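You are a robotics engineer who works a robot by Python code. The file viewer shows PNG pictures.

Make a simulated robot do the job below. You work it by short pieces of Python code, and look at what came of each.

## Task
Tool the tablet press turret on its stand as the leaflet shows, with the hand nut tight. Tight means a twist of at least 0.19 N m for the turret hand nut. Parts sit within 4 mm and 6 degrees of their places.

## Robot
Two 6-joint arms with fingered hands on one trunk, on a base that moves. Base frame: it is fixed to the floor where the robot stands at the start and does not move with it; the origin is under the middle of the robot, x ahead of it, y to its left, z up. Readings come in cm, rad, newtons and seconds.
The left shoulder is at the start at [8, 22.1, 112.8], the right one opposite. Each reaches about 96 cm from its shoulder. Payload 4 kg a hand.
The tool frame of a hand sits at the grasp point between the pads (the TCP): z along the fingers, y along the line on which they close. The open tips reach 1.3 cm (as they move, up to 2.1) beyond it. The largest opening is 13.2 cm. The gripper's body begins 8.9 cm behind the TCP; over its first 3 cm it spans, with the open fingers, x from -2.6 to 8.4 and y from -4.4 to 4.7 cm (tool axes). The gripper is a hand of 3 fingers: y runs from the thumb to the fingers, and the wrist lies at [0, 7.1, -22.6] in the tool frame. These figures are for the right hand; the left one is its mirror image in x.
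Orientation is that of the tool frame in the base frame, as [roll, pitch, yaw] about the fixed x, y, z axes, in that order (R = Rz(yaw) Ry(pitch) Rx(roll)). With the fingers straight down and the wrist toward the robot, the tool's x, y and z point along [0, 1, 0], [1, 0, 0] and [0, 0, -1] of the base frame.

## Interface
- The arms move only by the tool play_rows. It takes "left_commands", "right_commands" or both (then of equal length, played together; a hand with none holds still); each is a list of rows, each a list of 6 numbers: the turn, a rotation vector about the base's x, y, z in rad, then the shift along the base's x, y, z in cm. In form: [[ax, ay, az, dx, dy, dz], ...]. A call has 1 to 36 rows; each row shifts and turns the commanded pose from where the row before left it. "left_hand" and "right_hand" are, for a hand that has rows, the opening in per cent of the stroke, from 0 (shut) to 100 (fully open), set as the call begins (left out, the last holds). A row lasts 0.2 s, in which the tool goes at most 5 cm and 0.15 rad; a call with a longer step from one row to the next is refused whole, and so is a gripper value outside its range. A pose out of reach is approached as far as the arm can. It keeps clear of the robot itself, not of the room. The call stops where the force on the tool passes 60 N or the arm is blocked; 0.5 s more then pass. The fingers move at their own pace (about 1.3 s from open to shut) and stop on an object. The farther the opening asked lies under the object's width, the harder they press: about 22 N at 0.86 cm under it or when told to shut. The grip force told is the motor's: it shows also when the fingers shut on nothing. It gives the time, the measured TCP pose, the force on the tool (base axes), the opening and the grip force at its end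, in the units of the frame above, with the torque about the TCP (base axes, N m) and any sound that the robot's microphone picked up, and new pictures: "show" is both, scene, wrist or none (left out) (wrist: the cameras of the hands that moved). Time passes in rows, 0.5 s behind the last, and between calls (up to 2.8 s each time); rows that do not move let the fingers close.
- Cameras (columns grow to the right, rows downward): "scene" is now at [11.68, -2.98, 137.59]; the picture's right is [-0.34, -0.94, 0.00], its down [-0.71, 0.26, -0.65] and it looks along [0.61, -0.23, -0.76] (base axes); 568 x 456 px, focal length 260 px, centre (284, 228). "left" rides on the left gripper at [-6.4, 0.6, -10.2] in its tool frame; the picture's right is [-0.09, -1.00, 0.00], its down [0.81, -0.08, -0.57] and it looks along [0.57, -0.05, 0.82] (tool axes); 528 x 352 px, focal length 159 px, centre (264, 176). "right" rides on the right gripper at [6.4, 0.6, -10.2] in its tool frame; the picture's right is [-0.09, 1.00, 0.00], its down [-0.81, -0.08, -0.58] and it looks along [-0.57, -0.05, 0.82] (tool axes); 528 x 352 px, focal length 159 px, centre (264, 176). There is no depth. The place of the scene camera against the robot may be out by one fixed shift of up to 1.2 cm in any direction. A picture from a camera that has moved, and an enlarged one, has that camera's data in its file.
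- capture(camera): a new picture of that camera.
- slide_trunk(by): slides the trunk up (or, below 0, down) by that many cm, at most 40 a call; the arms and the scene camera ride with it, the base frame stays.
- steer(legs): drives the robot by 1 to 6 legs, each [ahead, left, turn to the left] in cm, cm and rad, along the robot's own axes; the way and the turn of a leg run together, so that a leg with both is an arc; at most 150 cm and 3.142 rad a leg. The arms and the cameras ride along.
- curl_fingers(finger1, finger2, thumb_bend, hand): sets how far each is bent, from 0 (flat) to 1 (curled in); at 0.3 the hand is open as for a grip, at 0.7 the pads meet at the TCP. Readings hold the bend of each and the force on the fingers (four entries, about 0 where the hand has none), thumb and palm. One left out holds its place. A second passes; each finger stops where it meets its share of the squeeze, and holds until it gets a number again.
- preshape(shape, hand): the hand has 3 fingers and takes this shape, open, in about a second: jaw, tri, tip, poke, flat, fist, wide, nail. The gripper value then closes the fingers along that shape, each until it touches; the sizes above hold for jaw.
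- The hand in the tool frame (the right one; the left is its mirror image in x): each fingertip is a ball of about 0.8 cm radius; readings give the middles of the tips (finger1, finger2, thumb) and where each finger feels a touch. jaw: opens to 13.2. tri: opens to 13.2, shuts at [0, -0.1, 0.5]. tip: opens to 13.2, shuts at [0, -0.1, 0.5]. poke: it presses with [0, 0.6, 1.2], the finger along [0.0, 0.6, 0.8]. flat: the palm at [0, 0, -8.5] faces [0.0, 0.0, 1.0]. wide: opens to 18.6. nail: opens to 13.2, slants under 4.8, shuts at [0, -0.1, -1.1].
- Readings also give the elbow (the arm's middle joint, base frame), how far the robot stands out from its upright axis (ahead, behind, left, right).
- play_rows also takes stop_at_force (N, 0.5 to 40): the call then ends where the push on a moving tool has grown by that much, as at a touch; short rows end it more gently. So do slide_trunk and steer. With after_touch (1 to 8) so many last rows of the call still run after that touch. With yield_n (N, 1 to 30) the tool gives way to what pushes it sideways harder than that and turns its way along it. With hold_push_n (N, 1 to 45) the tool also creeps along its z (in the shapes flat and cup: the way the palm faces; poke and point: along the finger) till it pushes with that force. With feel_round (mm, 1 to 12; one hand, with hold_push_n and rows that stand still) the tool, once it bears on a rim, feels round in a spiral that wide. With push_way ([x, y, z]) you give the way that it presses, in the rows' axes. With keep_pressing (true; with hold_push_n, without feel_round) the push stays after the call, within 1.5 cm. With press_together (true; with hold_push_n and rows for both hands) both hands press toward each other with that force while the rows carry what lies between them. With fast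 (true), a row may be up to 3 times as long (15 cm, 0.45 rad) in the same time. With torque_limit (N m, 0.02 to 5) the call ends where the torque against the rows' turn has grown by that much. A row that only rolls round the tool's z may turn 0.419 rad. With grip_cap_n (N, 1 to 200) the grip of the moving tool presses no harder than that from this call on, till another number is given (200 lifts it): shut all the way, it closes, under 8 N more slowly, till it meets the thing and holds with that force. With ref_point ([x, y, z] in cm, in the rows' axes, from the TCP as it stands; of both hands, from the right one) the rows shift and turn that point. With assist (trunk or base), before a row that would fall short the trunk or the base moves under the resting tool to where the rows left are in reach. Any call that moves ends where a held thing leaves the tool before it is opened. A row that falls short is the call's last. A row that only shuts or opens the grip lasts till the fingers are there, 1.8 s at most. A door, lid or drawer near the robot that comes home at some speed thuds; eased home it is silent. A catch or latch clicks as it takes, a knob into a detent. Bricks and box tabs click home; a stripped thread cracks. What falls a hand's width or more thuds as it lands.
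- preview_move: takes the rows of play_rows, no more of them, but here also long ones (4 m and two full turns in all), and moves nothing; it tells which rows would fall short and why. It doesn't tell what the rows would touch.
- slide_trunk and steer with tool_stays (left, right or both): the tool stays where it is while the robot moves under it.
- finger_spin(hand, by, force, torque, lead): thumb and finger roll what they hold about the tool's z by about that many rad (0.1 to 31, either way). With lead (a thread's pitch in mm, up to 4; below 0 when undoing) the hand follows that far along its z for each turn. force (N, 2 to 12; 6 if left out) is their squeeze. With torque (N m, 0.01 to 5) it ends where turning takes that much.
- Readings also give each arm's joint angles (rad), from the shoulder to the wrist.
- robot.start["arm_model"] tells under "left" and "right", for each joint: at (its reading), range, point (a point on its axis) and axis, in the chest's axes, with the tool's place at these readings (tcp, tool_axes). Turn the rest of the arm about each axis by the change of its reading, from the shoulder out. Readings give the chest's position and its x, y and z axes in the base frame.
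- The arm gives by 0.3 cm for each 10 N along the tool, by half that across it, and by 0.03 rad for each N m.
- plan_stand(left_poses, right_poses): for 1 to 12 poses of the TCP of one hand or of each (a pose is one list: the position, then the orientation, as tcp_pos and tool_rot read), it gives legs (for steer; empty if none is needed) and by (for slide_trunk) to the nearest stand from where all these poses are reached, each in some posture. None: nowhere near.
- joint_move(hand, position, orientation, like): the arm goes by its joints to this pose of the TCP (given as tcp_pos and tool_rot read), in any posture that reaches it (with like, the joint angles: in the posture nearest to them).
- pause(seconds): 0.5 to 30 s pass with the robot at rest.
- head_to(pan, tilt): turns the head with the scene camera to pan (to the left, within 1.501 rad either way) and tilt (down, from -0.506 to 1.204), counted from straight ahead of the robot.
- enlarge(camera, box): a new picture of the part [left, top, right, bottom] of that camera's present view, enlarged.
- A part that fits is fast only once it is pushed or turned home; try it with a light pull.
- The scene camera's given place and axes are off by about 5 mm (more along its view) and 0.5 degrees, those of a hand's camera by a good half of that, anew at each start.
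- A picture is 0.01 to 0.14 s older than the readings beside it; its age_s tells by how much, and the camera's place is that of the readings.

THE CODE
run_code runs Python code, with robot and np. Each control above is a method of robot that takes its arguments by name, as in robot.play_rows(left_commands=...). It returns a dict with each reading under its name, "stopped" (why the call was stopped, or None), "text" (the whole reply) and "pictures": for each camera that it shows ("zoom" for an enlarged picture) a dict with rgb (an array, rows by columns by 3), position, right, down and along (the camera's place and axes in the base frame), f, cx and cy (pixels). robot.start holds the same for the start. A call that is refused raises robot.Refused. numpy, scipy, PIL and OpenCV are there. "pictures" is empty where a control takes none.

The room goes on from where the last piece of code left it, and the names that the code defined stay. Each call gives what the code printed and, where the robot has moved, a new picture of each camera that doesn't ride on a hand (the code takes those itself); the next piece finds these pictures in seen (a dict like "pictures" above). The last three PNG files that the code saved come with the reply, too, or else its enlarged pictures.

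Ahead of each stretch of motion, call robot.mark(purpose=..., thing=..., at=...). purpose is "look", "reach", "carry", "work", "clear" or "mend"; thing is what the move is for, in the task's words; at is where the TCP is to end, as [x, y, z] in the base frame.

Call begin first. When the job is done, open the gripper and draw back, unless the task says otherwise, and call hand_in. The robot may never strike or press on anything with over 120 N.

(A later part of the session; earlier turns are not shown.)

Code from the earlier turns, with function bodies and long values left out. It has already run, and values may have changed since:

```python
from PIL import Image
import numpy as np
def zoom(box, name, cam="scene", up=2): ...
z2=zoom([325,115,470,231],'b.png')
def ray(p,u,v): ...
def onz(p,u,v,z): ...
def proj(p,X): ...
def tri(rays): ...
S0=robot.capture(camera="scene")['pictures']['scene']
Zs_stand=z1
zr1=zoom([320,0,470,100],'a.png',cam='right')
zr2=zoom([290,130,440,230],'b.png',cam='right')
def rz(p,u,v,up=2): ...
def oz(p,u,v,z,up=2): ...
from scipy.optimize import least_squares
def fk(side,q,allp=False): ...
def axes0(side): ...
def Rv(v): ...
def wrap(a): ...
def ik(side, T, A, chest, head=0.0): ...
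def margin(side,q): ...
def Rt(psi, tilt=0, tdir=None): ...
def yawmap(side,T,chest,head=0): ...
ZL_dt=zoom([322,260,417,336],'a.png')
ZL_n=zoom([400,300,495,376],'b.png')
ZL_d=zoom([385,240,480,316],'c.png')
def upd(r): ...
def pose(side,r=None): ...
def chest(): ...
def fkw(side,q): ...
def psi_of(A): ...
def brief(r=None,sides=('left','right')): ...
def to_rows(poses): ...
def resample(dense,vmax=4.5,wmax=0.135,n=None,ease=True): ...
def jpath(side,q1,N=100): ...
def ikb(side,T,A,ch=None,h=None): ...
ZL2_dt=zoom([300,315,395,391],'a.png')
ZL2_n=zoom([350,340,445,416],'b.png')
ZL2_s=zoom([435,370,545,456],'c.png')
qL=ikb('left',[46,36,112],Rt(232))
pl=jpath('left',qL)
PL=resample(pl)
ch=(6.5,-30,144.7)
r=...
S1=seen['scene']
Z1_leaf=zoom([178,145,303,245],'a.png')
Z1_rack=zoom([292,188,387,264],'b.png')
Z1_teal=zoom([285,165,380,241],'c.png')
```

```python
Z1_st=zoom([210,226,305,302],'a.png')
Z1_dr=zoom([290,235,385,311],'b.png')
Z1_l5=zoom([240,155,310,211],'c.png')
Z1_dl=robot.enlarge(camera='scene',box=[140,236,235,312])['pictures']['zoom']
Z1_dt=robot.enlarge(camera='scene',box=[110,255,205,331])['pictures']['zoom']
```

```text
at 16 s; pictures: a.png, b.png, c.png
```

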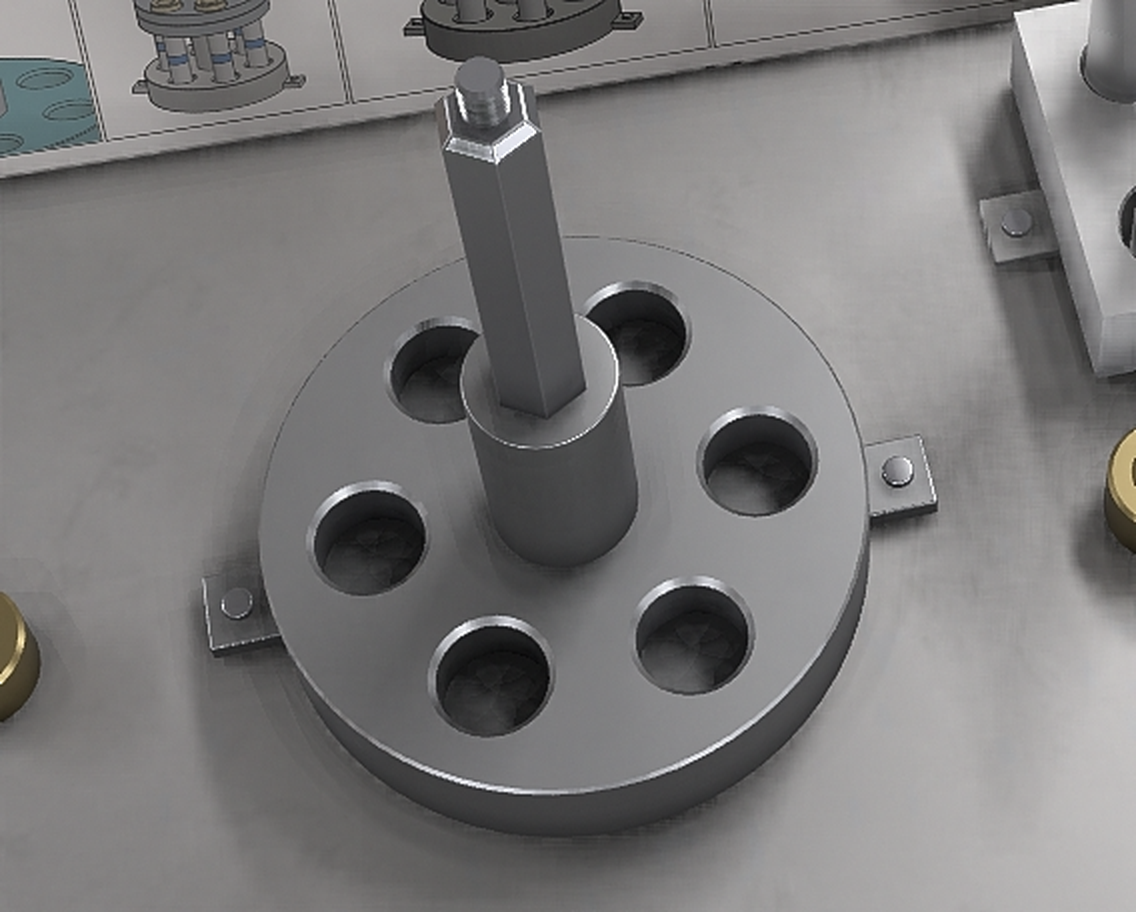

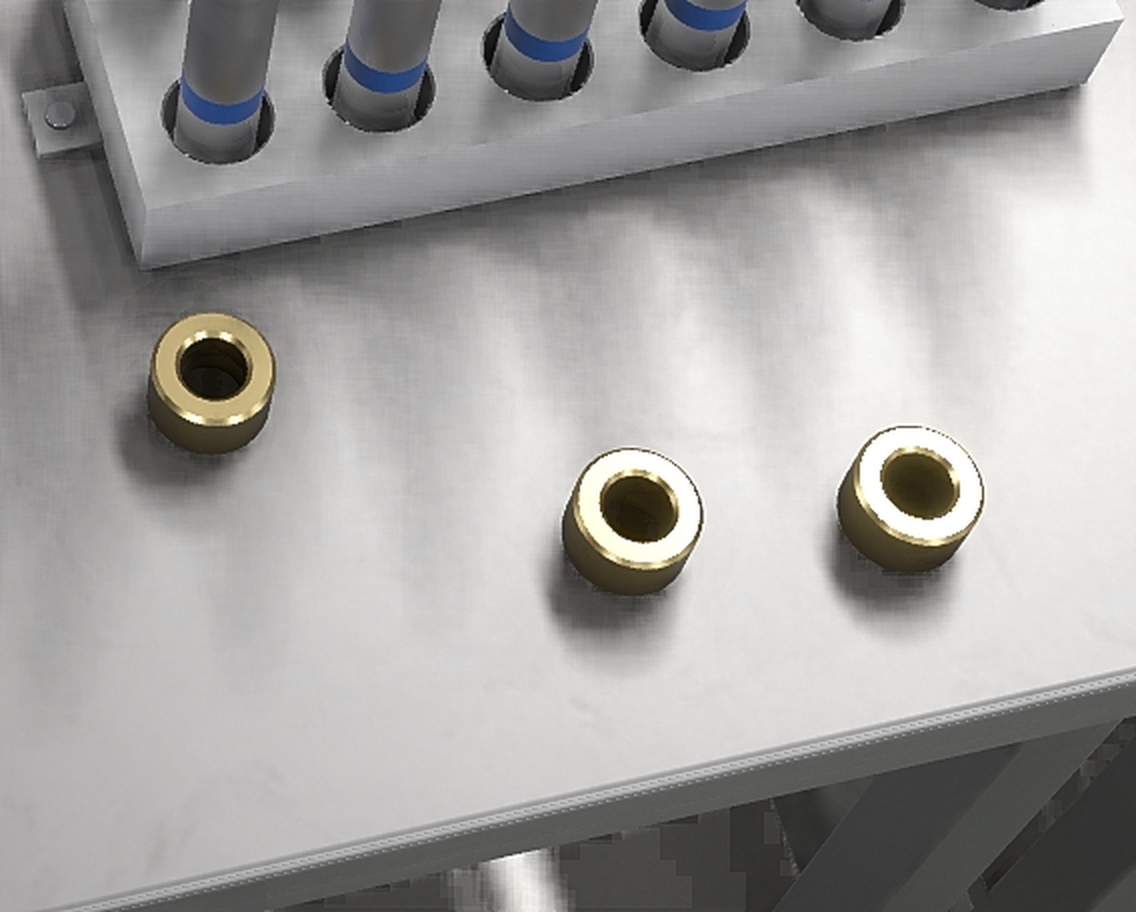

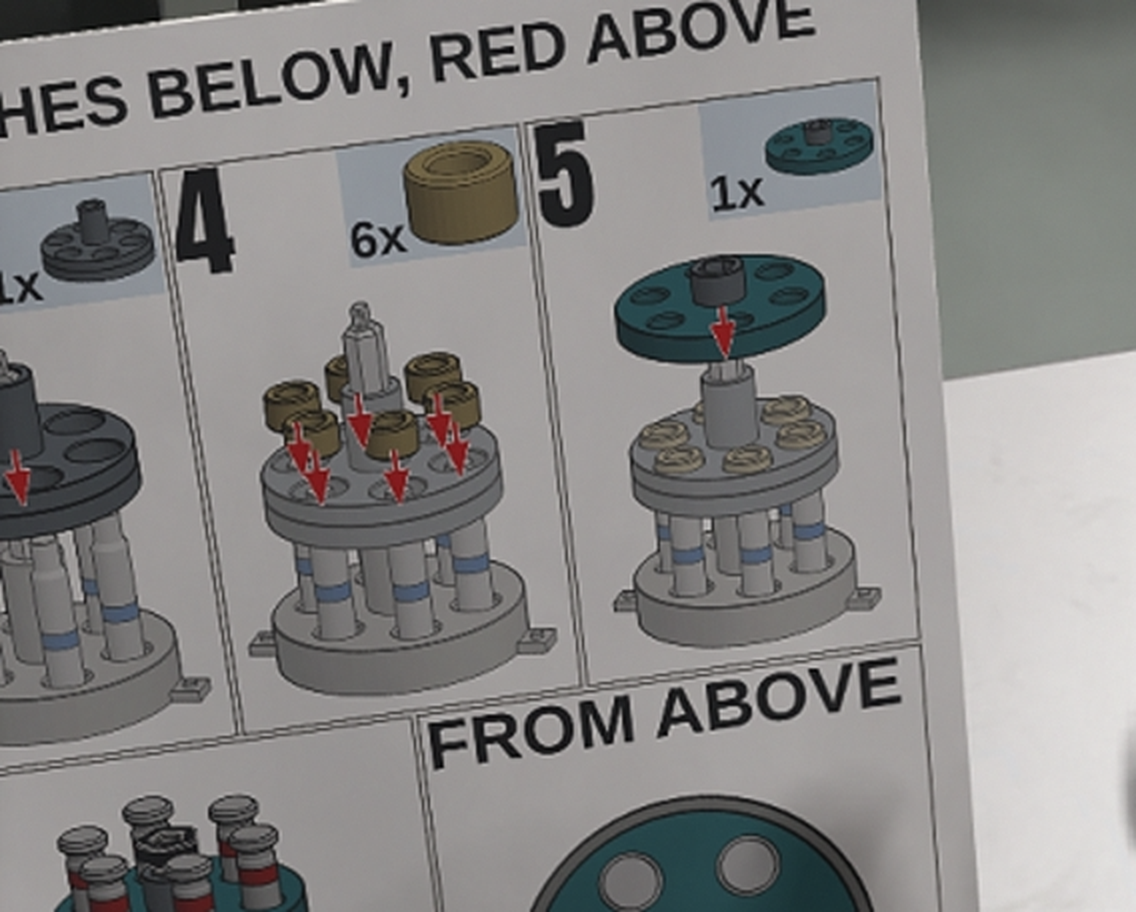

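```python
def T3(*obs):
    X,e=tri([rz(p,u,v) for p,u,v in obs]); return X.round(2),np.round(e,2)
print('h93',T3((Z1_st,368,538),(Zs_stand,365,652),(ZL2_s,248,440)))
print('h33',T3((Z1_st,442,370),(Zs_stand,378,537),(ZL2_s,390,326)))
print('h153',T3((Z1_st,491,676),(Zs_stand,504,726),(ZL2_s,348,714)))
print('h213',T3((Z1_st,692,635),(Zs_stand,648,672)))
print('h273',T3((Z1_st,757,461),(Zs_stand,646,555),(ZL2_s,761,742)))
print('post',T3((Z1_st,480,77),(Zs_stand,568,43),(ZL2_s,1086,340)))
print('collar',T3((Z1_st,540,378),(Zs_stand,526,448),(ZL2_s,664,517)))
print('screw',T3((Z1_st,237,603),(Zs_stand,255,736),(ZL2_s,36,362)))
print('blue6',T3((Z1_rack,1071,343),(z2,878,199)),T3((Z1_rack,905,373),(z2,776,230)),T3((Z1_rack,737,404),(z2,672,261)))
print('red6',T3((Z1_rack,986,187),(z2,765,129)),T3((Z1_rack,826,215),(z2,668,157)))
print('rack corner top',T3((Z1_rack,124,768),(z2,246,636)),'bottom',T3((Z1_rack,117,831),(z2,232,708)),T3((Z1_rack,1098,581),(z2,879,427)))
print('die',T3((Z1_dr,212,365),(z2,330,738)),T3((Z1_dr,920,482),(z2,880,728)))
print('hub',T3((ZL_dt,627,265),(ZL2_dt,601,340)),'pocket',T3((ZL_dt,620,704),(ZL2_dt,596,663)))
print('nut',T3((ZL_n,287,632),(ZL2_n,407,690)),'die',T3((ZL_n,728,441),(ZL2_n,738,536)))
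Image.fromarray(Z1_dl['rgb']).resize((1136,912),Image.LANCZOS).save('a.png')
Image.fromarray(Z1_dt['rgb']).resize((1136,912),Image.LANCZOS).save('b.png')
```

```text
h93 (array([ 54.15, -21.02,  84.97]), array([0.09, 0.46, 0.47]))
h33 (array([ 59.33, -23.53,  84.94]), array([0.09, 0.46, 0.49]))
h153 (array([ 49.42, -24.27,  84.92]), array([0.09, 0.44, 0.47]))
h213 (array([ 50.21, -29.95,  84.16]), array([0.16, 0.16]))
h273 (array([ 55.09, -32.55,  84.82]), array([0.13, 0.46, 0.5 ]))
post (array([ 54.78, -26.77, 107.49]), array([0.11, 0.46, 0.49]))
collar (array([ 54.68, -26.8 ,  92.46]), array([0.11, 0.46, 0.51]))
screw (array([ 53.83, -16.76,  82.42]), array([0.11, 0.48, 0.47]))
blue6 (array([ 63.54, -72.35,  94.27]), array([0.14, 0.14])) (array([ 63.2 , -67.18,  94.21]), array([0.11, 0.11])) (array([ 62.76, -61.95,  94.27]), array([0.09, 0.09]))
red6 (array([ 69.63, -71.91,  94.15]), array([0.09, 0.09])) (array([ 69.2 , -66.72,  94.18]), array([0.04, 0.04]))
rack corner top (array([ 58.73, -43.61,  84.33]), array([0.14, 0.14])) bottom (array([ 58.32, -43.53,  80.91]), array([0.1, 0.1])) (array([ 60.85, -75.47,  84.47]), array([0.11, 0.11]))
die (array([ 53.88, -44.74,  82.94]), array([0.18, 0.18])) (array([ 47.3 , -64.77,  82.75]), array([0.22, 0.22]))
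hub (array([50.51, 10.41, 89.67]), array([0.06, 0.06])) pocket (array([45.78,  7.09, 83.9 ]), array([0.08, 0.08]))
nut (array([45.6 , -4.16, 82.85]), array([0.07, 0.07])) die (array([53.76, -9.47, 82.99]), array([0.05, 0.05]))
at 16 s; pictures: a.png, b.png
```

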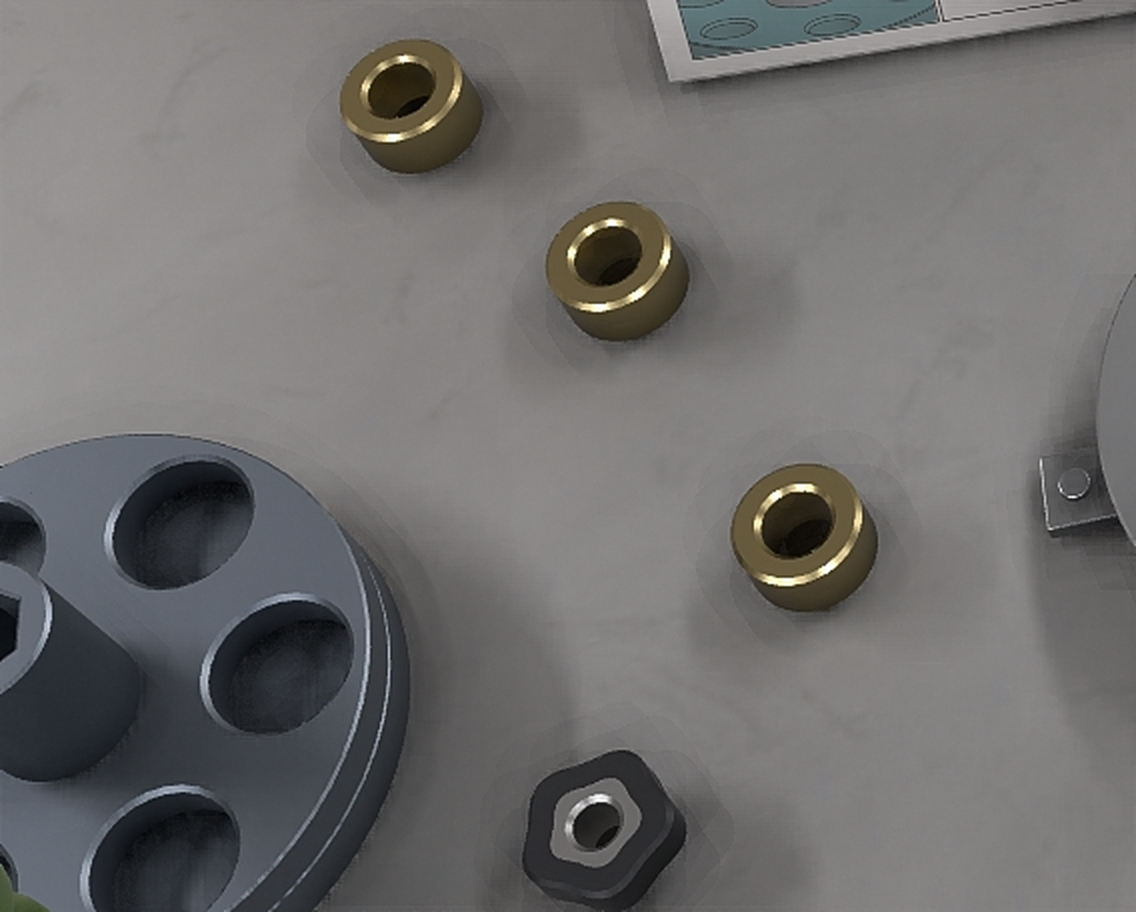

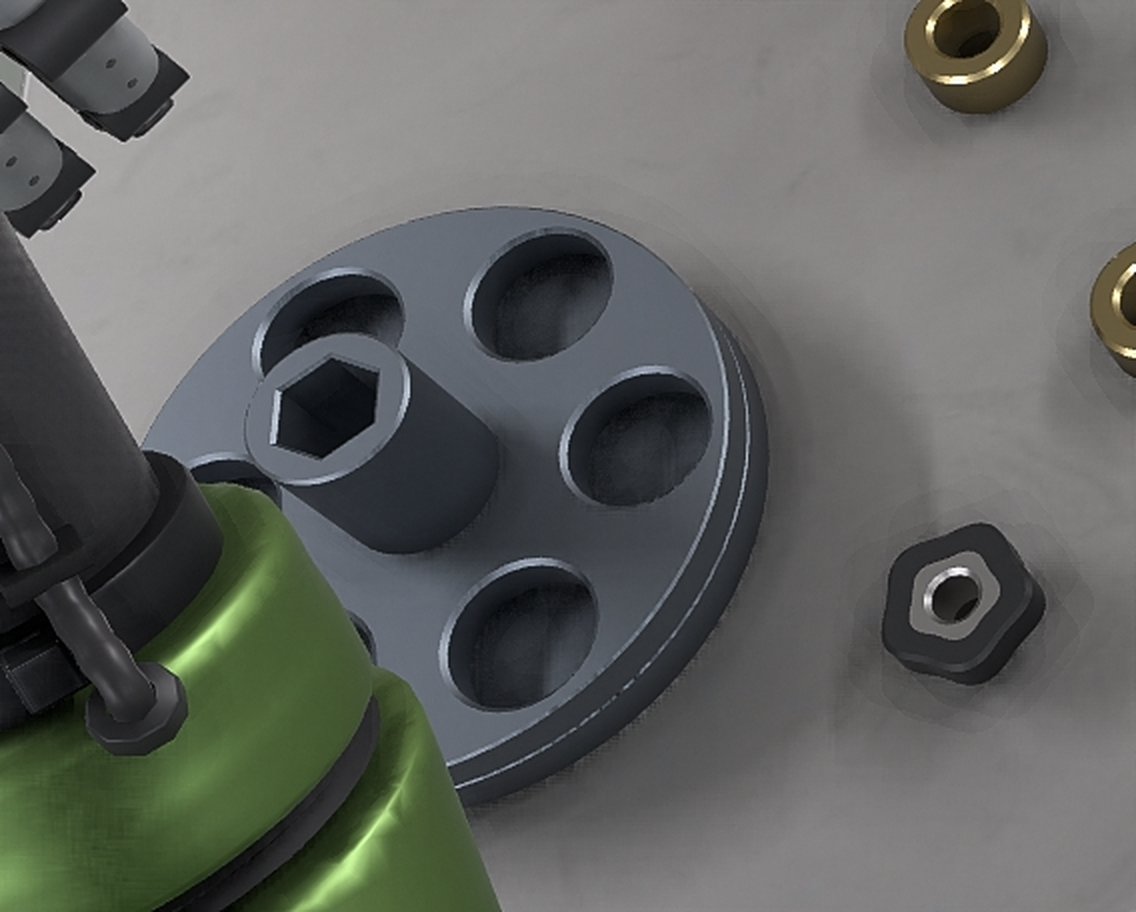

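```python
L1=robot.capture(camera="left")['pictures']['left']; Image.fromarray(L1['rgb']).resize((1056,704),Image.LANCZOS).save('a.png')
R1=robot.capture(camera="right")['pictures']['right']; Image.fromarray(R1['rgb']).resize((1056,704),Image.LANCZOS).save('b.png')
print(proj(L1,[[54.7,-26.8,84.5],[54.7,-26.8,107],[50.5,10.4,89],[45.6,-4,83]]))
```

```text
[[180.74784948 183.87778921]
 [128.51962463 258.55323832]
 [285.14397078 102.00676131]
 [218.82172764 113.55112898]]
at 16 s; pictures: a.png, b.png
```

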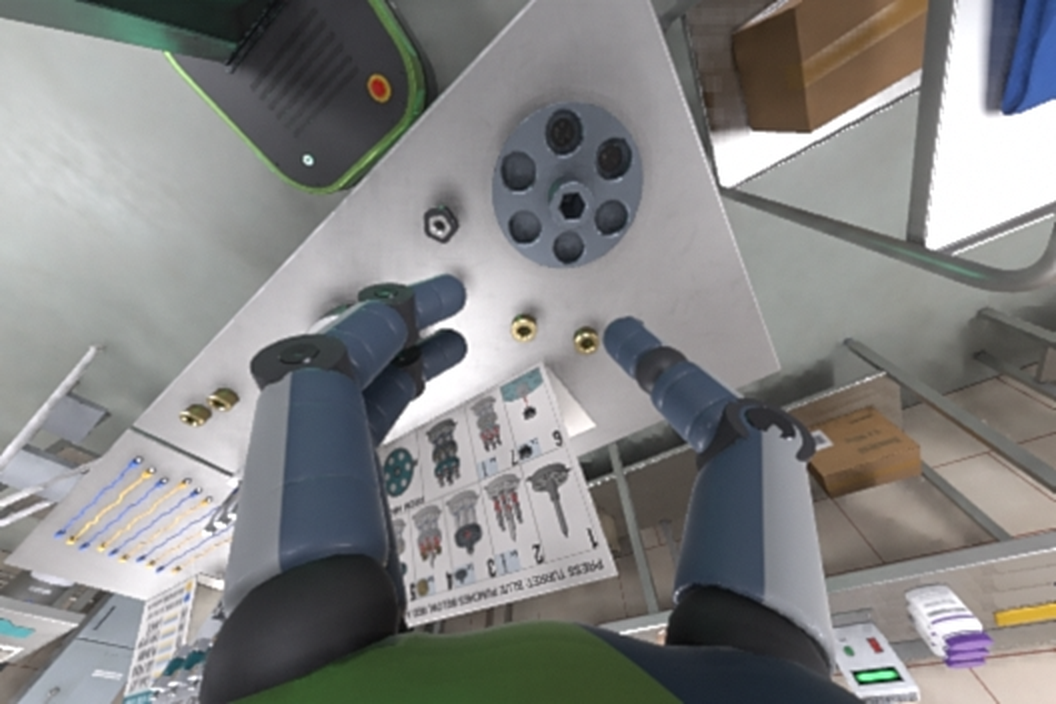

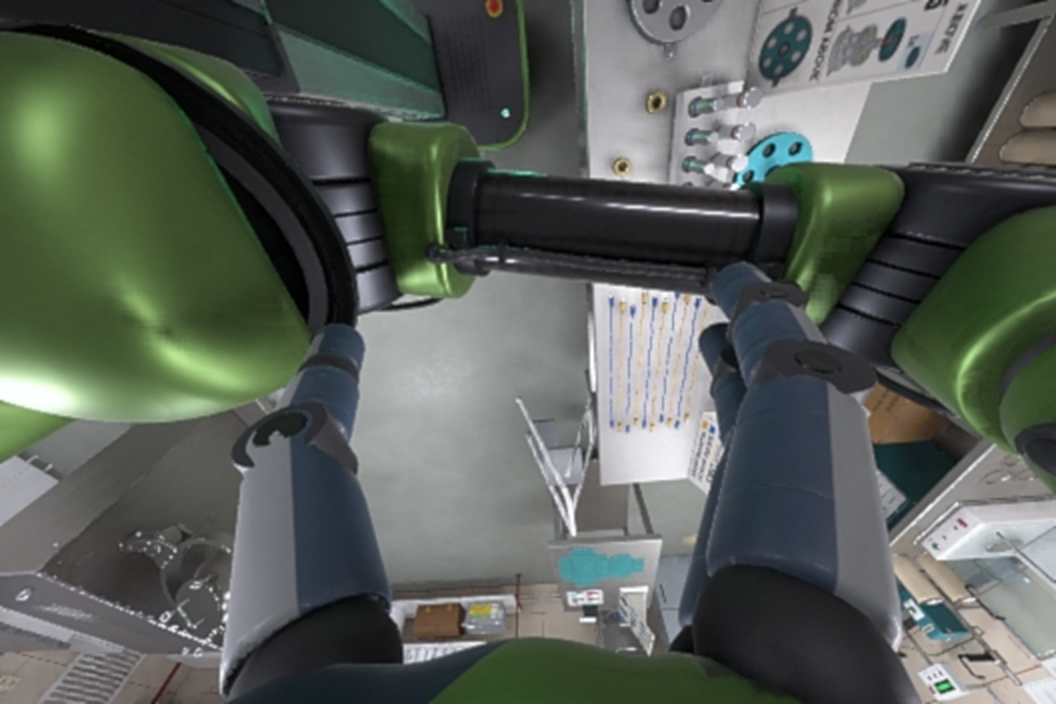

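```python
ZL1_a=zoom([200,45,340,138],'a.png',cam='left')
ZL1_b=zoom([235,135,323,194],'b.png',cam='left')
ZR1_a=zoom([295,0,435,93],'c.png',cam='right')
ZL1_c=robot.enlarge(camera='left',box=[60,175,148,234])['pictures']['zoom']
```

```text
at 16 s; pictures: a.png, b.png, c.png
```

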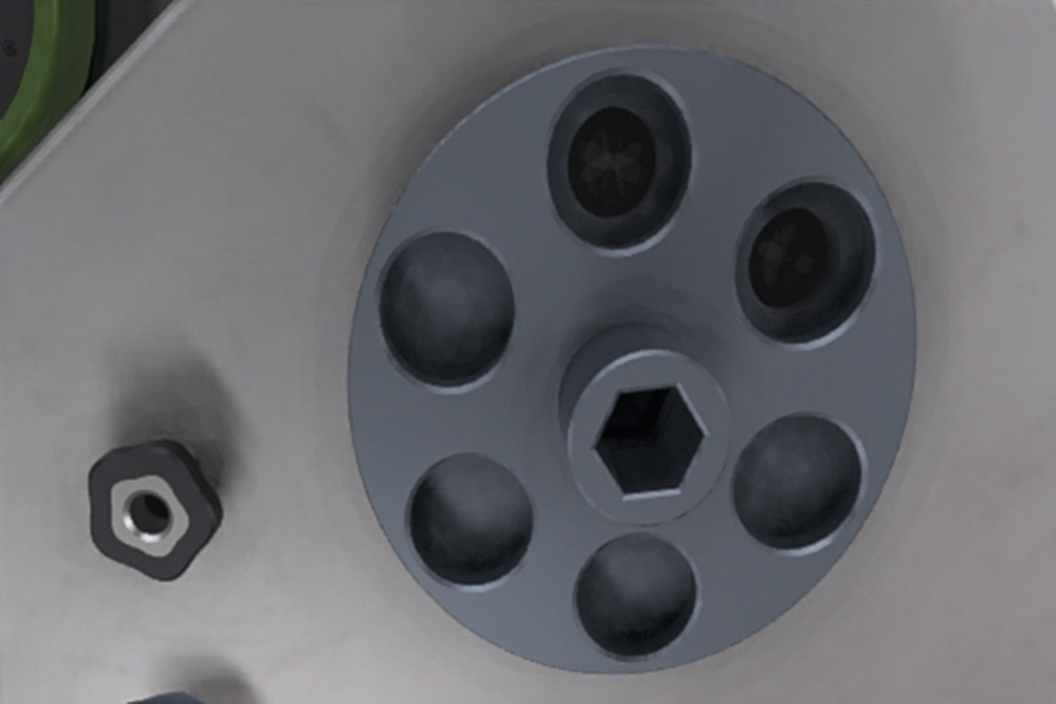

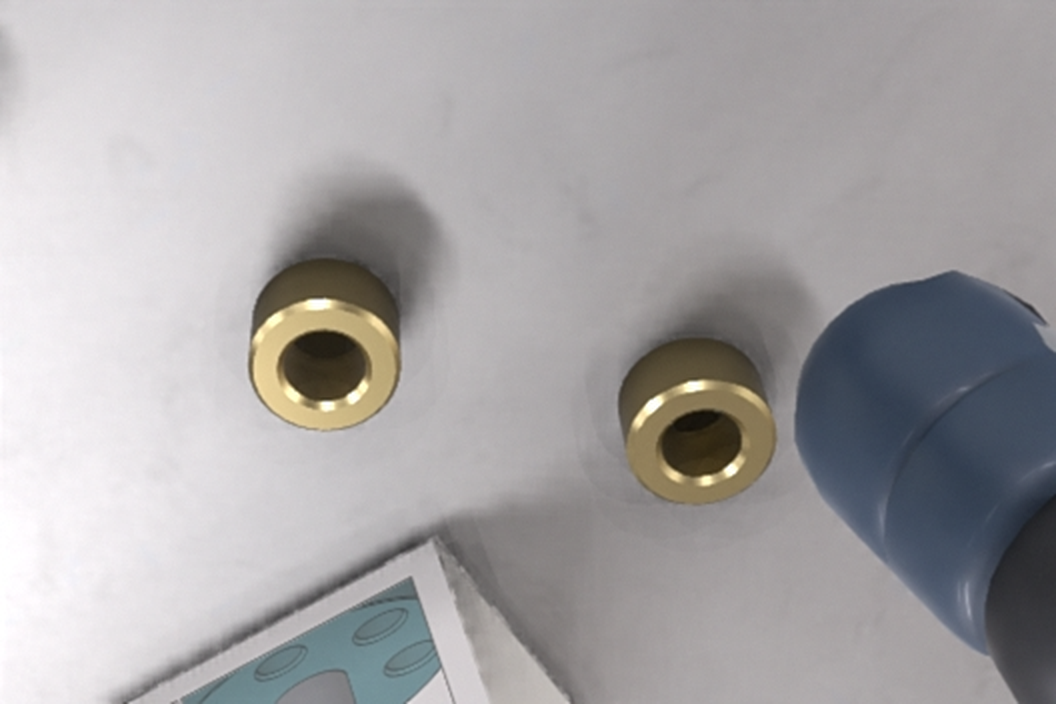

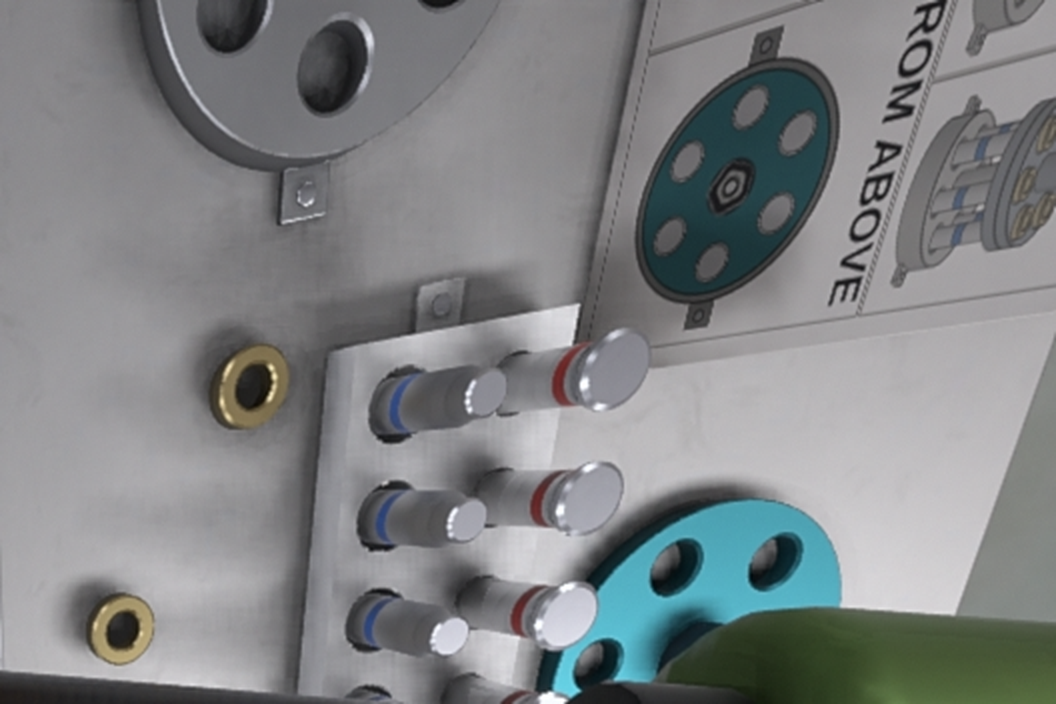

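```python
OBS=[]  # (pt, pic, u,v (1x), sigma)
def tag(p,cam,epoch,view): p['cam']=cam;p['epoch']=epoch;p['view']=view; return p
for p in (Zs_stand,z2,S0): tag(p,'scene',0,'S0')
for p in (ZL_dt,ZL_n,ZL_d): tag(p,'scene',0,'SL')
for p in (ZL2_dt,ZL2_n,ZL2_s): tag(p,'scene',0,'SL2')
for p in (Z1_st,Z1_dr,Z1_dl,Z1_dt,Z1_rack,Z1_teal,Z1_leaf,S1): tag(p,'scene',1,'S1')
for p in (zr1,zr2): tag(p,'right',0,'R0')
tag(ZR1_a,'right',1,'R1')
for p in (ZL1_a,ZL1_b,ZL1_c): tag(p,'left',1,'L1')
def ob(p,sig=1.5,**k):
    for n,(u,v) in k.items(): OBS.append((n,p,(u+.5)/2-.5,(v+.5)/2-.5,sig/2))
ob(Z1_st,h93=(368,538),h153=(491,676),h213=(692,635),h273=(757,461),h333=(636,332),h33=(442,370),post=(480,77),sL=(237,603),sR=(897,470),sK=(1016,221),collar=(540,378))
ob(Zs_stand,h93=(365,652),h33=(378,537),h153=(504,726),h213=(648,672),h273=(646,555),post=(568,43),sL=(255,736),sK=(745,410),dR1=(946,527),collar=(526,448))
ob(ZL2_s,h33=(390,326),h93=(248,440),h153=(348,714),h273=(761,742),post=(1086,340),sL=(36,362),collar=(664,517))
ob(zr1,sL=(424,322),h93=(437,457),h33=(552,522),h153=(285,568))
ob(zr2,dR2=(300,303),dR3=(270,415))
ob(Z1_rack,b1=(219,502),b2=(394,470),b3=(567,436),b4=(737,404),b5=(905,373),b6=(1071,343),r1=(164,335),r2=(333,303),r3=(500,274),r4=(664,245),r5=(826,215),r6=(986,187),k1=(124,768),k2=(1098,581),k3=(117,831))
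ob(z2,b6=(878,199),b5=(776,230),b4=(672,261),r6=(765,129),r5=(668,157),k1=(246,636),k2=(879,427),k3=(232,708),sK=(124,622),dR1=(330,738))
ob(Z1_dr,dR1=(212,365),dR2=(638,505),dR3=(920,482))
ob(ZR1_a,b1=(485,391),b2=(466,521),b3=(449,636),r1=(622,367),r2=(595,497),r3=(571,615),h273=(336,64),sR=(306,193),sK=(441,304),dR1=(253,386),dR2=(121,629),t1=(775,561),t2=(676,567),k1=(329,352))
ob(Z1_teal,t1=(396,358),t2=(427,483))
ob(ZL1_a,pA=(619,160),pB=(806,262),pC=(799,483),pD=(637,596),pE=(470,520),pF=(446,308),hub=(650,438),nut=(149,516))
ob(ZL2_dt,pC=(540,222),pB=(372,314),pA=(388,534),pF=(596,663),pE=(774,553),pD=(738,332),hub=(601,340),dL3=(1081,49))
ob(ZL_dt,pB=(292,298),pA=(329,551),pF=(620,704),pE=(855,573),hub=(627,265))
ob(Z1_dt,pD=(538,294),pE=(635,436),pF=(519,635),hub=(328,408))
ob(ZL_n,dL1=(728,441),nut=(287,632)); ob(ZL2_n,dL1=(738,536),dL2=(633,80),nut=(407,690))
ob(ZL_d,dL2=(688,617),dL3=(446,252)); ob(Z1_dl,dL1=(797,522),dL2=(608,255),dL3=(401,89),nut=(595,820)); ob(ZL1_b,dL2=(324,367),dL3=(701,445))
CAL={'scene':np.zeros(6),'left':np.zeros(6),'right':np.zeros(6),'shift':np.zeros(3),'odo':np.zeros(3),'views':{}}
def corr(p,cal=None):
    cal=cal or CAL
    B=np.stack([p['right'],p['down'],p['along']],1).astype(float); U,_,Vt=np.linalg.svd(B); B=U@Vt
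    e=cal[p['cam']]; pos=np.array(p['position'],float)+B@e[3:]; B=B@Rv(e[:3])
    if p['cam']=='scene': pos=pos+cal['shift']
    v=cal['views'].get(p.get('view'))
    if v is not None: B=Rv(v[:3])@B; pos=pos+v[3:]
    if p.get('epoch',1)==0:
        Rz=Rv([0,0,cal['odo'][2]]); pos=Rz@pos+np.r_[cal['odo'][:2],0]; B=Rz@B
    return dict(p,position=pos,right=B[:,0],down=B[:,1],along=B[:,2])
PT={}
def BA(extra=None,verbose=True,vs=(0.0012,0.05)):
    names=sorted({o[0] for o in OBS}); views=sorted({o[1]['view'] for o in OBS})
    for n in names:
        if n not in PT:
            rs=[ray(corr(o[1]),o[2],o[3]) for o in OBS if o[0]==n]
            PT[n]=tri(rs)[0] if len(rs)>1 else rs[0][0]+rs[0][1]*30
    pics={id(o[1]):o[1] for o in OBS}; grp={k:[o for o in OBS if id(o[1])==k] for k in pics}
    gi={k:np.array([names.index(o[0]) for o in g]) for k,g in grp.items()}; guv={k:np.array([o[2:4] for o in g]) for k,g in grp.items()}; gs={k:np.array([o[4] for o in g]) for k,g in grp.items()}
    def unpack(x):
        cal={'scene':x[0:6],'left':x[6:12],'right':x[12:18],'shift':x[18:21],'odo':x[21:24],'views':{v:x[24+6*i:30+6*i] for i,v in enumerate(views)}}
        return cal,x[24+6*len(views):].reshape(-1,3)
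    sg=np.r_[[.007]*3,.4,.4,.8,[.004]*3,.25,.25,.4,[.004]*3,.25,.25,.4,[.6]*3,.5,.5,.005,np.tile([vs[0]]*3+[vs[1]]*3,len(views))]
    def f(x):
        cal,X=unpack(x); res=[]
        for k,p in pics.items(): res.append(((proj(corr(p,cal),X[gi[k]])-guv[k])/gs[k][:,None]).ravel())
        res.append(x[:len(sg)]/sg)
        if extra: res.append(extra(cal,dict(zip(names,X))))
        return np.concatenate(res)
    x0=np.r_[CAL['scene'],CAL['left'],CAL['right'],CAL['shift'],CAL['odo'],np.concatenate([CAL['views'].get(v,np.zeros(6)) for v in views]),np.concatenate([PT[n] for n in names])]
    s=least_squares(f,x0,loss='soft_l1',f_scale=2,x_scale='jac',max_nfev=30)
    cal,X=unpack(s.x); CAL.update(cal); PT.update(dict(zip(names,X)))
    cov=np.linalg.pinv(s.jac.T@s.jac); sd=np.sqrt(np.diag(cov)); csd,Xsd=unpack(sd)
    if verbose:
        for k in ('scene','left','right','shift','odo'): print(k,cal[k].round(4),'+-',csd[k].round(3))
        print('cost',s.cost,len(s.fun))
        for k,p in pics.items():
            e=(proj(corr(p),X[gi[k]])-guv[k])/gs[k][:,None]
            for o,ee in zip(grp[k],e):
                if np.abs(ee).max()>2.5: print('  outlier',p['view'],o[0],ee.round(1))
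    return dict(zip(names,Xsd))
def level(cal,P):
    out=[]
    for g in (['h33','h93','h153','h213','h273','h333'],['b1','b2','b3','b4','b5','b6'],['r1','r2','r3','r4','r5','r6'],['dL1','dL2','dL3','dR1','dR2','dR3'],['pA','pB','pC','pD','pE','pF'],['t1','t2'],['k1','k2'],['sL','sR','sK']):
        z=np.array([P[n][2] for n in g]); out+=list((z-z.mean())/0.02)
    c=np.mean([P[n] for n in ['h33','h93','h153','h213','h273','h333']],0)
    out+=list((P['post']-c)[:2]/0.02)+list((P['collar']-c)[:2]/0.03)
    c=np.mean([P[n] for n in ['pA','pB','pC','pD','pE','pF']],0); out+=list((P['hub']-c)[:2]/0.02)
    return np.array(out)
import time; t=time.time()
sd=BA(level); print(time.time()-t)
for n in sorted(PT): print(n,PT[n].round(2),sd[n].round(2))
```

```text
scene [0.0018 0.0003 0.0018 0.0183 0.0385 0.1671] +- [0.002 0.002 0.002 0.188 0.305 0.377]
left [-0.0013 -0.0011 -0.0036 -0.0706  0.0394 -0.5597] +- [0.003 0.003 0.003 0.218 0.216 0.329]
right [ 0.0019  0.0019 -0.0019 -0.1078 -0.265  -0.5033] +- [0.002 0.003 0.003 0.22  0.247 0.327]
shift [-0.0671 -0.0191 -0.1321] +- [0.301 0.302 0.436]
odo [ 0.013  -0.0504 -0.0003] +- [0.156 0.172 0.002]
cost 18014.960615164087 341
  outlier S1 h153 [-2.8  0.1]
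  outlier S1 h213 [-6.5 -0.5]
  outlier S1 h333 [ 0.2 21.7]
  outlier S1 sL [ 4.2 -1.8]
  outlier S0 h213 [ 0.9 -3.4]
  outlier S0 post [ 4.3 -1.5]
  outlier S0 sL [-0.1  4. ]
  outlier SL2 post [0.3 4.1]
  outlier R0 dR3 [1.7 2.9]
  outlier S1 r1 [ 0.3 -5.4]
  outlier S1 r2 [ 0.8 -3.5]
  outlier S1 r3 [ 0.9 -3.1]
  outlier S1 r4 [-0.9  3.2]
  outlier S0 b6 [-1.7  2.6]
  outlier S0 b4 [-2.9  2.1]
  outlier S0 r6 [ 1.4 -4.1]
  outlier S0 r5 [ 1.1 -5.9]
  outlier S1 dR3 [ 2.5 -3.4]
  outlier R1 h273 [-4.1 -1.3]
  outlier R1 t1 [1.4 7.9]
  outlier R1 t2 [1.5 7.9]
  outlier R1 k1 [17.2 -2. ]
25.873451232910156
b1 [ 61.42 -46.45  94.32] [0.28 0.28 0.36]
b2 [ 61.79 -51.67  94.32] [0.28 0.29 0.36]
b3 [ 62.21 -56.88  94.32] [0.29 0.29 0.36]
b4 [ 62.61 -62.14  94.33] [0.3  0.31 0.36]
b5 [ 62.99 -67.32  94.33] [0.31 0.32 0.36]
b6 [ 63.34 -72.51  94.33] [0.31 0.33 0.36]
collar [ 54.42 -26.94  92.7 ] [0.26 0.26 0.36]
dL1 [53.39 -9.19 83.41] [0.25 0.25 0.35]
dL2 [62.96 -3.3  83.41] [0.27 0.26 0.35]
dL3 [69.89  3.47 83.41] [0.28 0.27 0.36]
dR1 [ 53.62 -44.89  83.41] [0.27 0.28 0.35]
dR2 [ 47.35 -56.26  83.41] [0.27 0.29 0.35]
dR3 [ 46.88 -64.63  83.77] [0.3  0.32 0.37]
h153 [ 49.3  -24.36  85.24] [0.26 0.26 0.4 ]
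h213 [ 49.59 -29.93  85.63] [0.31 0.3  0.56]
h273 [ 55.   -32.67  85.  ] [0.27 0.27 0.38]
h33 [ 59.24 -23.69  85.11] [0.27 0.26 0.38]
h333 [ 30.27 -30.11 138.02] [15.31  0.41 28.34]
h93 [ 54.08 -21.18  85.16] [0.27 0.25 0.39]
hub [50.3  10.48 89.93] [0.25 0.25 0.35]
k1 [ 58.45 -43.84  84.72] [0.28 0.28 0.38]
k2 [ 60.63 -75.51  84.72] [0.32 0.35 0.38]
k3 [ 57.99 -43.66  81.54] [0.29 0.28 0.4 ]
nut [45.36 -3.92 83.25] [0.25 0.25 0.35]
pA [45.11 12.96 84.35] [0.25 0.25 0.35]
pB [49.89 16.2  84.36] [0.26 0.26 0.35]
pC [55.05 13.72 84.35] [0.26 0.26 0.35]
pD [55.48  7.99 84.36] [0.26 0.25 0.35]
pE [50.73  4.74 84.36] [0.25 0.25 0.35]
pF [45.52  7.23 84.36] [0.25 0.25 0.35]
post [ 54.38 -26.92 107.69] [0.26 0.25 0.33]
r1 [ 67.27 -45.99  94.99] [0.37 0.29 0.52]
r2 [ 67.49 -51.1   95.15] [0.4  0.3  0.56]
r3 [ 67.83 -56.24  95.12] [0.42 0.32 0.59]
r4 [ 32.   -40.66 143.86] [112.09  64.16 152.38]
r5 [ 68.38 -66.33  95.18] [0.34 0.34 0.4 ]
r6 [ 68.86 -71.53  95.02] [0.35 0.36 0.41]
sK [ 63.95 -42.13  81.51] [0.29 0.29 0.38]
sL [ 54.32 -17.08  81.52] [0.26 0.25 0.38]
sR [ 55.78 -36.96  81.51] [0.27 0.27 0.38]
t1 [ 89.19 -56.99  79.13] [1.44 0.58 1.72]
t2 [ 83.12 -56.8   79.13] [1.33 0.58 1.72]
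at 16 s; pictures: none, as the robot has not moved
```

```python
def ozc(p,u,v,z,up=2):
    o,d=rz(corr(p),u,v,up); return o+d*(z-o[2])/d[2]
PT['h333']=ozc(Z1_st,636,332,85.1); PT['r4']=ozc(Z1_rack,664,245,94.5); PT['t1']=ozc(Z1_teal,396,358,83); PT['t2']=ozc(Z1_teal,427,483,83)
PT['h213']=ozc(Z1_st,692,635,85.1)
t=time.time()
sd=BA(level); print(time.time()-t)
for n in sorted(PT): print(n,PT[n].round(2),sd[n].round(2))
```

```text
scene [3.700e-03 6.000e-04 6.400e-03 5.418e-01 3.530e-02 6.620e-01] +- [0.001 0.002 0.002 0.169 0.284 0.319]
left [-0.0016  0.0003 -0.0008 -0.042   0.0876 -0.0818] +- [0.003 0.003 0.003 0.211 0.212 0.268]
right [ 0.0033  0.0013 -0.0007  0.0302 -0.1109  0.0774] +- [0.002 0.003 0.003 0.209 0.215 0.27 ]
shift [-0.358  -0.038   0.0734] +- [0.247 0.273 0.415]
odo [-0.1071  0.0554  0.0002] +- [0.13  0.135 0.001]
cost 71.59369612198695 341
  outlier R1 k1 [17.9 -3.1]
14.52444338798523
b1 [ 61.35 -46.95  94.17] [0.25 0.25 0.3 ]
b2 [ 61.69 -52.16  94.17] [0.25 0.25 0.3 ]
b3 [ 62.09 -57.35  94.17] [0.26 0.26 0.3 ]
b4 [ 62.45 -62.54  94.17] [0.27 0.27 0.3 ]
b5 [ 62.8  -67.7   94.17] [0.28 0.27 0.3 ]
b6 [ 63.14 -72.88  94.17] [0.28 0.28 0.3 ]
collar [ 55.05 -27.38  91.62] [0.23 0.23 0.3 ]
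dL1 [53.81 -9.4  82.64] [0.23 0.23 0.3 ]
dL2 [63.5  -3.49 82.64] [0.24 0.24 0.3 ]
dL3 [70.52  3.32 82.64] [0.25 0.25 0.3 ]
dR1 [ 53.82 -45.41  82.65] [0.24 0.24 0.3 ]
dR2 [ 47.49 -56.82  82.65] [0.25 0.25 0.3 ]
dR3 [ 46.97 -65.23  82.64] [0.26 0.27 0.3 ]
h153 [ 49.83 -24.79  83.93] [0.23 0.23 0.31]
h213 [ 50.23 -30.61  83.93] [0.23 0.23 0.31]
h273 [ 55.45 -33.13  83.93] [0.24 0.24 0.31]
h33 [ 59.85 -24.11  83.93] [0.24 0.23 0.31]
h333 [ 60.27 -30.04  83.93] [0.24 0.24 0.31]
h93 [ 54.65 -21.56  83.93] [0.23 0.23 0.31]
hub [50.71 10.42 89.37] [0.23 0.24 0.29]
k1 [ 58.54 -44.27  84.27] [0.26 0.25 0.32]
k2 [ 60.57 -76.04  84.28] [0.29 0.3  0.32]
k3 [ 58.22 -44.16  80.81] [0.26 0.25 0.34]
nut [45.72 -4.05 82.55] [0.23 0.23 0.3 ]
pA [45.49 12.94 83.77] [0.23 0.24 0.3 ]
pB [50.31 16.18 83.77] [0.24 0.24 0.3 ]
pC [55.48 13.67 83.77] [0.24 0.24 0.3 ]
pD [55.91  7.89 83.77] [0.24 0.24 0.3 ]
pE [51.11  4.65 83.78] [0.23 0.23 0.3 ]
pF [45.88  7.17 83.77] [0.23 0.23 0.3 ]
post [ 55.05 -27.38 106.82] [0.23 0.23 0.27]
r1 [ 67.51 -46.55  94.14] [0.26 0.25 0.31]
r2 [ 67.88 -51.75  94.14] [0.27 0.26 0.31]
r3 [ 68.19 -56.93  94.14] [0.27 0.26 0.31]
r4 [ 68.5  -62.11  94.14] [0.28 0.27 0.31]
r5 [ 68.83 -67.3   94.14] [0.29 0.28 0.31]
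r6 [ 69.18 -72.44  94.14] [0.3  0.29 0.31]
sK [ 64.06 -42.56  81.01] [0.26 0.25 0.32]
sL [ 54.54 -17.3   81.02] [0.23 0.23 0.32]
sR [ 55.9  -37.42  81.02] [0.24 0.24 0.32]
t1 [ 86.03 -56.47  82.66] [0.47 0.31 0.52]
t2 [ 80.22 -56.28  82.66] [0.44 0.3  0.52]
at 16 s; pictures: none, as the robot has not moved
```

```python
OBS[:]=[o for o in OBS if not(o[0]=='k1' and o[1]['view']=='R1')]
def dist(p,a,b,z): return round(float(np.linalg.norm(ozc(p,*a,z)-ozc(p,*b,z))),2)
print('stand dia',dist(Z1_st,(261,545),(868,470),83.93),'hole outer',dist(Z1_st,(428,680),(555,672),83.93),'inner',dist(Z1_st,(436,684),(549,676),83.75),'collar',dist(Z1_st,(460,385),(620,370),91.6))
print('thread',dist(Z1_st,(455,78),(505,76),106.7))
print('blue tip',dist(Z1_rack,(187,508),(252,504),94.0),'body',dist(Z1_rack,(158,655),(238,655),86.3),'rack hole',dist(Z1_rack,(137,680),(250,676),84.27))
print('red head',dist(Z1_rack,(111,345),(218,340),93.8),'body',dist(Z1_rack,(117,405),(199,403),91))
print('die',dist(Z1_dr,(150,374),(276,368),82.45),'bore',dist(Z1_dr,(181,368),(247,366),82.45))
print('pocket outer',dist(ZL1_a,(376,312),(516,306),83.77),'inner',dist(ZL1_a,(380,312),(513,306),83.6),'hub',dist(ZL1_a,(567,438),(732,438),89.3),'disc',dist(ZL1_a,(348,380),(916,340),83.7),'through',dist(ZL1_a,(568,165),(656,158),81.2))
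hx=[ozc(ZL2_dt,u,v,89.37) for u,v in [(565,287),(627,290),(662,342),(640,393),(580,390),(543,335)]]
hx=np.array(hx); c=hx.mean(0); print('hex hub',c.round(2),np.linalg.norm(hx-c,axis=1).round(2),(np.degrees(np.arctan2(*(hx-c)[:,1::-1].T))%60).round(1))
hx=np.array([ozc(Z1_teal,u,v,85.4) for u,v in [(530,335),(574,329),(603,354),(591,386),(547,392),(518,367)]]); c=hx.mean(0); print('hex teal',c.round(2),np.linalg.norm(hx-c,axis=1).round(2),(np.degrees(np.arctan2(*(hx-c)[:,1::-1].T))%60).round(1))
c0=np.array([55.05,-27.38,0])
hx=np.array([ozc(Z1_st,u,v,91.62) for u,v in [(499,400),(545,418),(586,389)]]); print('post hex',np.linalg.norm((hx-c0)[:,:2],axis=1).round(2),(np.degrees(np.arctan2(*(hx-c0)[:,1::-1].T))%60).round(1))
print('stand holes ang',[round(float(np.degrees(np.arctan2(*(PT[n]-c0)[1::-1]))%60),1) for n in ['h33','h93','h153','h213','h273','h333']],[round(float(np.linalg.norm((PT[n]-c0)[:2])),2) for n in ['h33','h93','h153','h213','h273','h333']])
print('dt pockets ang',[round(float(np.degrees(np.arctan2(*(PT[n]-PT['hub'])[1::-1]))%60),1) for n in ['pA','pB','pC','pD','pE','pF']])
th=np.array([ozc(Z1_teal,u,v,82.5) for u,v in [(396,358),(515,287),(667,334),(706,457),(427,483)]]); ct=(th[0]+th[3]+th[2]+th[4])/4; print('teal',ct.round(2),np.linalg.norm(th-ct,axis=1).round(2),(np.degrees(np.arctan2(*(th-ct)[:,1::-1].T))%60).round(1))
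for z in (84.5,85,85.5,86): print(z,ozc(Z1_teal,560,360,z).round(2))
print('teal hole',dist(Z1_teal,(384,485),(470,481),82.5),'hub',dist(Z1_teal,(499,366),(620,360),85.2),'disc',dist(Z1_teal,(316,420),(783,405),82.5))
print('nut',dist(ZL1_a,(88,480),(222,515),82.3))
print('leaflet',ozc(Z1_leaf,163,890,80.5),[ozc(Z1_leaf,1074,52,z).round(1) for z in (100,105,110)])
```

```text
stand dia 17.93 hole outer 3.62 inner 3.22 collar 4.4
thread 1.17
blue tip 1.86 body 2.44 rack hole 3.52
red head 3.18 body 2.49
die 3.81 bore 2.0
pocket outer 3.95 inner 3.77 hub 4.21 disc 16.32 through 2.48
hex hub [50.77 10.42 89.37] [1.54 1.54 1.51 1.53 1.52 1.52] [5.4 2.7 4.1 3.9 4.6 2.9]
hex teal [ 82.76 -61.32  85.4 ] [1.51 1.58 1.54 1.5  1.57 1.54] [30.4 28.2 32.3 30.1 28.4 32.7]
post hex [1.29 1.25 1.32] [53.7  0.9  6. ]
stand holes ang [34.3, 33.9, 33.6, 33.8, 34.0, 33.0] [5.81, 5.84, 5.82, 5.8, 5.76, 5.86]
dt pockets ang [34.2, 33.9, 34.3, 34.1, 34.0, 34.0]
teal [ 83.08 -61.43  82.5 ] [5.8  5.8  5.78 5.79 5.79] [57.8 58.2 58.2 57.9 58.3]
84.5 [ 83.52 -61.64  84.5 ]
85 [ 83.11 -61.45  85.  ]
85.5 [ 82.69 -61.27  85.5 ]
86 [ 82.28 -61.09  86.  ]
teal hole 3.04 hub 4.27 disc 16.76
nut 4.22
leaflet [70.88261315 -4.49493811 80.5       ] [array([ 95.2, -47.8, 100. ]), array([ 89.3, -46.6, 105. ]), array([ 83.3, -45.4, 110. ])]
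at 16 s; pictures: none, as the robot has not moved
```

```python
import cv2
from scipy.ndimage import map_coordinates, gaussian_filter
def circ(c,r,n=72,A=None):
    t=np.linspace(0,2*np.pi,n,endpoint=False); P=np.stack([np.cos(t),np.sin(t),0*t],1)*r
    if A is not None: P=P@A.T
    return np.asarray(c,float)+P
def overlay(p,curves,name=None,up=2,crop=None,dots=True):
    pc=corr(p); im=cv2.resize(np.ascontiguousarray(p['rgb']),None,fx=up,fy=up,interpolation=cv2.INTER_CUBIC)
    cols=[(255,0,0),(0,255,0),(255,255,0),(255,0,255),(0,255,255)]
    for i,C in enumerate(curves):
        uv=(proj(pc,np.atleast_2d(C))+.5)*up-.5
        for u,v in uv:
            if abs(u)<9999 and abs(v)<9999: cv2.circle(im,(int(round(u*16)),int(round(v*16))),18 if len(uv)>8 else 48,cols[i%5],-1,cv2.LINE_AA,4)
    if crop is not None:
        u,v=(proj(pc,crop[0])+.5)*up; h=crop[1]; im=np.array(Image.fromarray(im).crop((int(u-h),int(v-h),int(u+h),int(v+h))))
    if name: Image.fromarray(im).save(name)
    return im
def tile(ims,name,nc=3):
    rows=[np.concatenate(ims[i:i+nc]+[np.zeros_like(ims[0])]*(nc-len(ims[i:i+nc])),1) for i in range(0,len(ims),nc)]
    Image.fromarray(np.concatenate(rows,0)).save(name)
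def dz(X,d): return np.asarray(X,float)+[0,0,d]
ims=[]
ims.append(overlay(ZL_n,[circ(dz(PT['dL1'],-.15),1.8,36),circ(dz(PT['dL1'],-2.2),1.8,36),circ(dz(PT['dL1'],-.15),1.0,24)],up=3,crop=(dz(PT['dL1'],-1),250)))
ims.append(overlay(ZL_dt,[circ(PT['pF'],2.05,36),circ(dz(PT['pF'],-.15),1.9,36),circ(dz(PT['pF'],-1.6),1.9,36)],up=3,crop=(PT['pF'],250)))
ims.append(overlay(ZL_dt,[circ(PT['pA'],2.05,36),circ(dz(PT['pA'],-1.6),1.9,36),circ(dz(PT['pA'],-3.2),1.3,36)],up=3,crop=(PT['pA'],250)))
ims.append(overlay(Z1_st,[circ(PT['h153'],1.82,36),circ(dz(PT['h153'],-.15),1.67,36),circ(dz(PT['h153'],-2.6),1.67,36)],up=5,crop=(PT['h153'],250)))
ims.append(overlay(Z1_rack,[circ(dz(PT['r1'],-.3),1.55,36),circ(PT['r1'],1.3,36),circ(dz(PT['r1'],-3.5),1.22,36)],up=5,crop=(dz(PT['r1'],-2),250)))
ims.append(overlay(z2,[circ(dz(PT['b6'],-.15),.9,36),circ(dz(PT['b6'],-1.5),.9,36),circ(dz(PT['b6'],-2.5),1.22,36)],up=6,crop=(dz(PT['b6'],-2),250)))
tile(ims,'a.png')
```

```text
at 16 s; pictures: a.png
```

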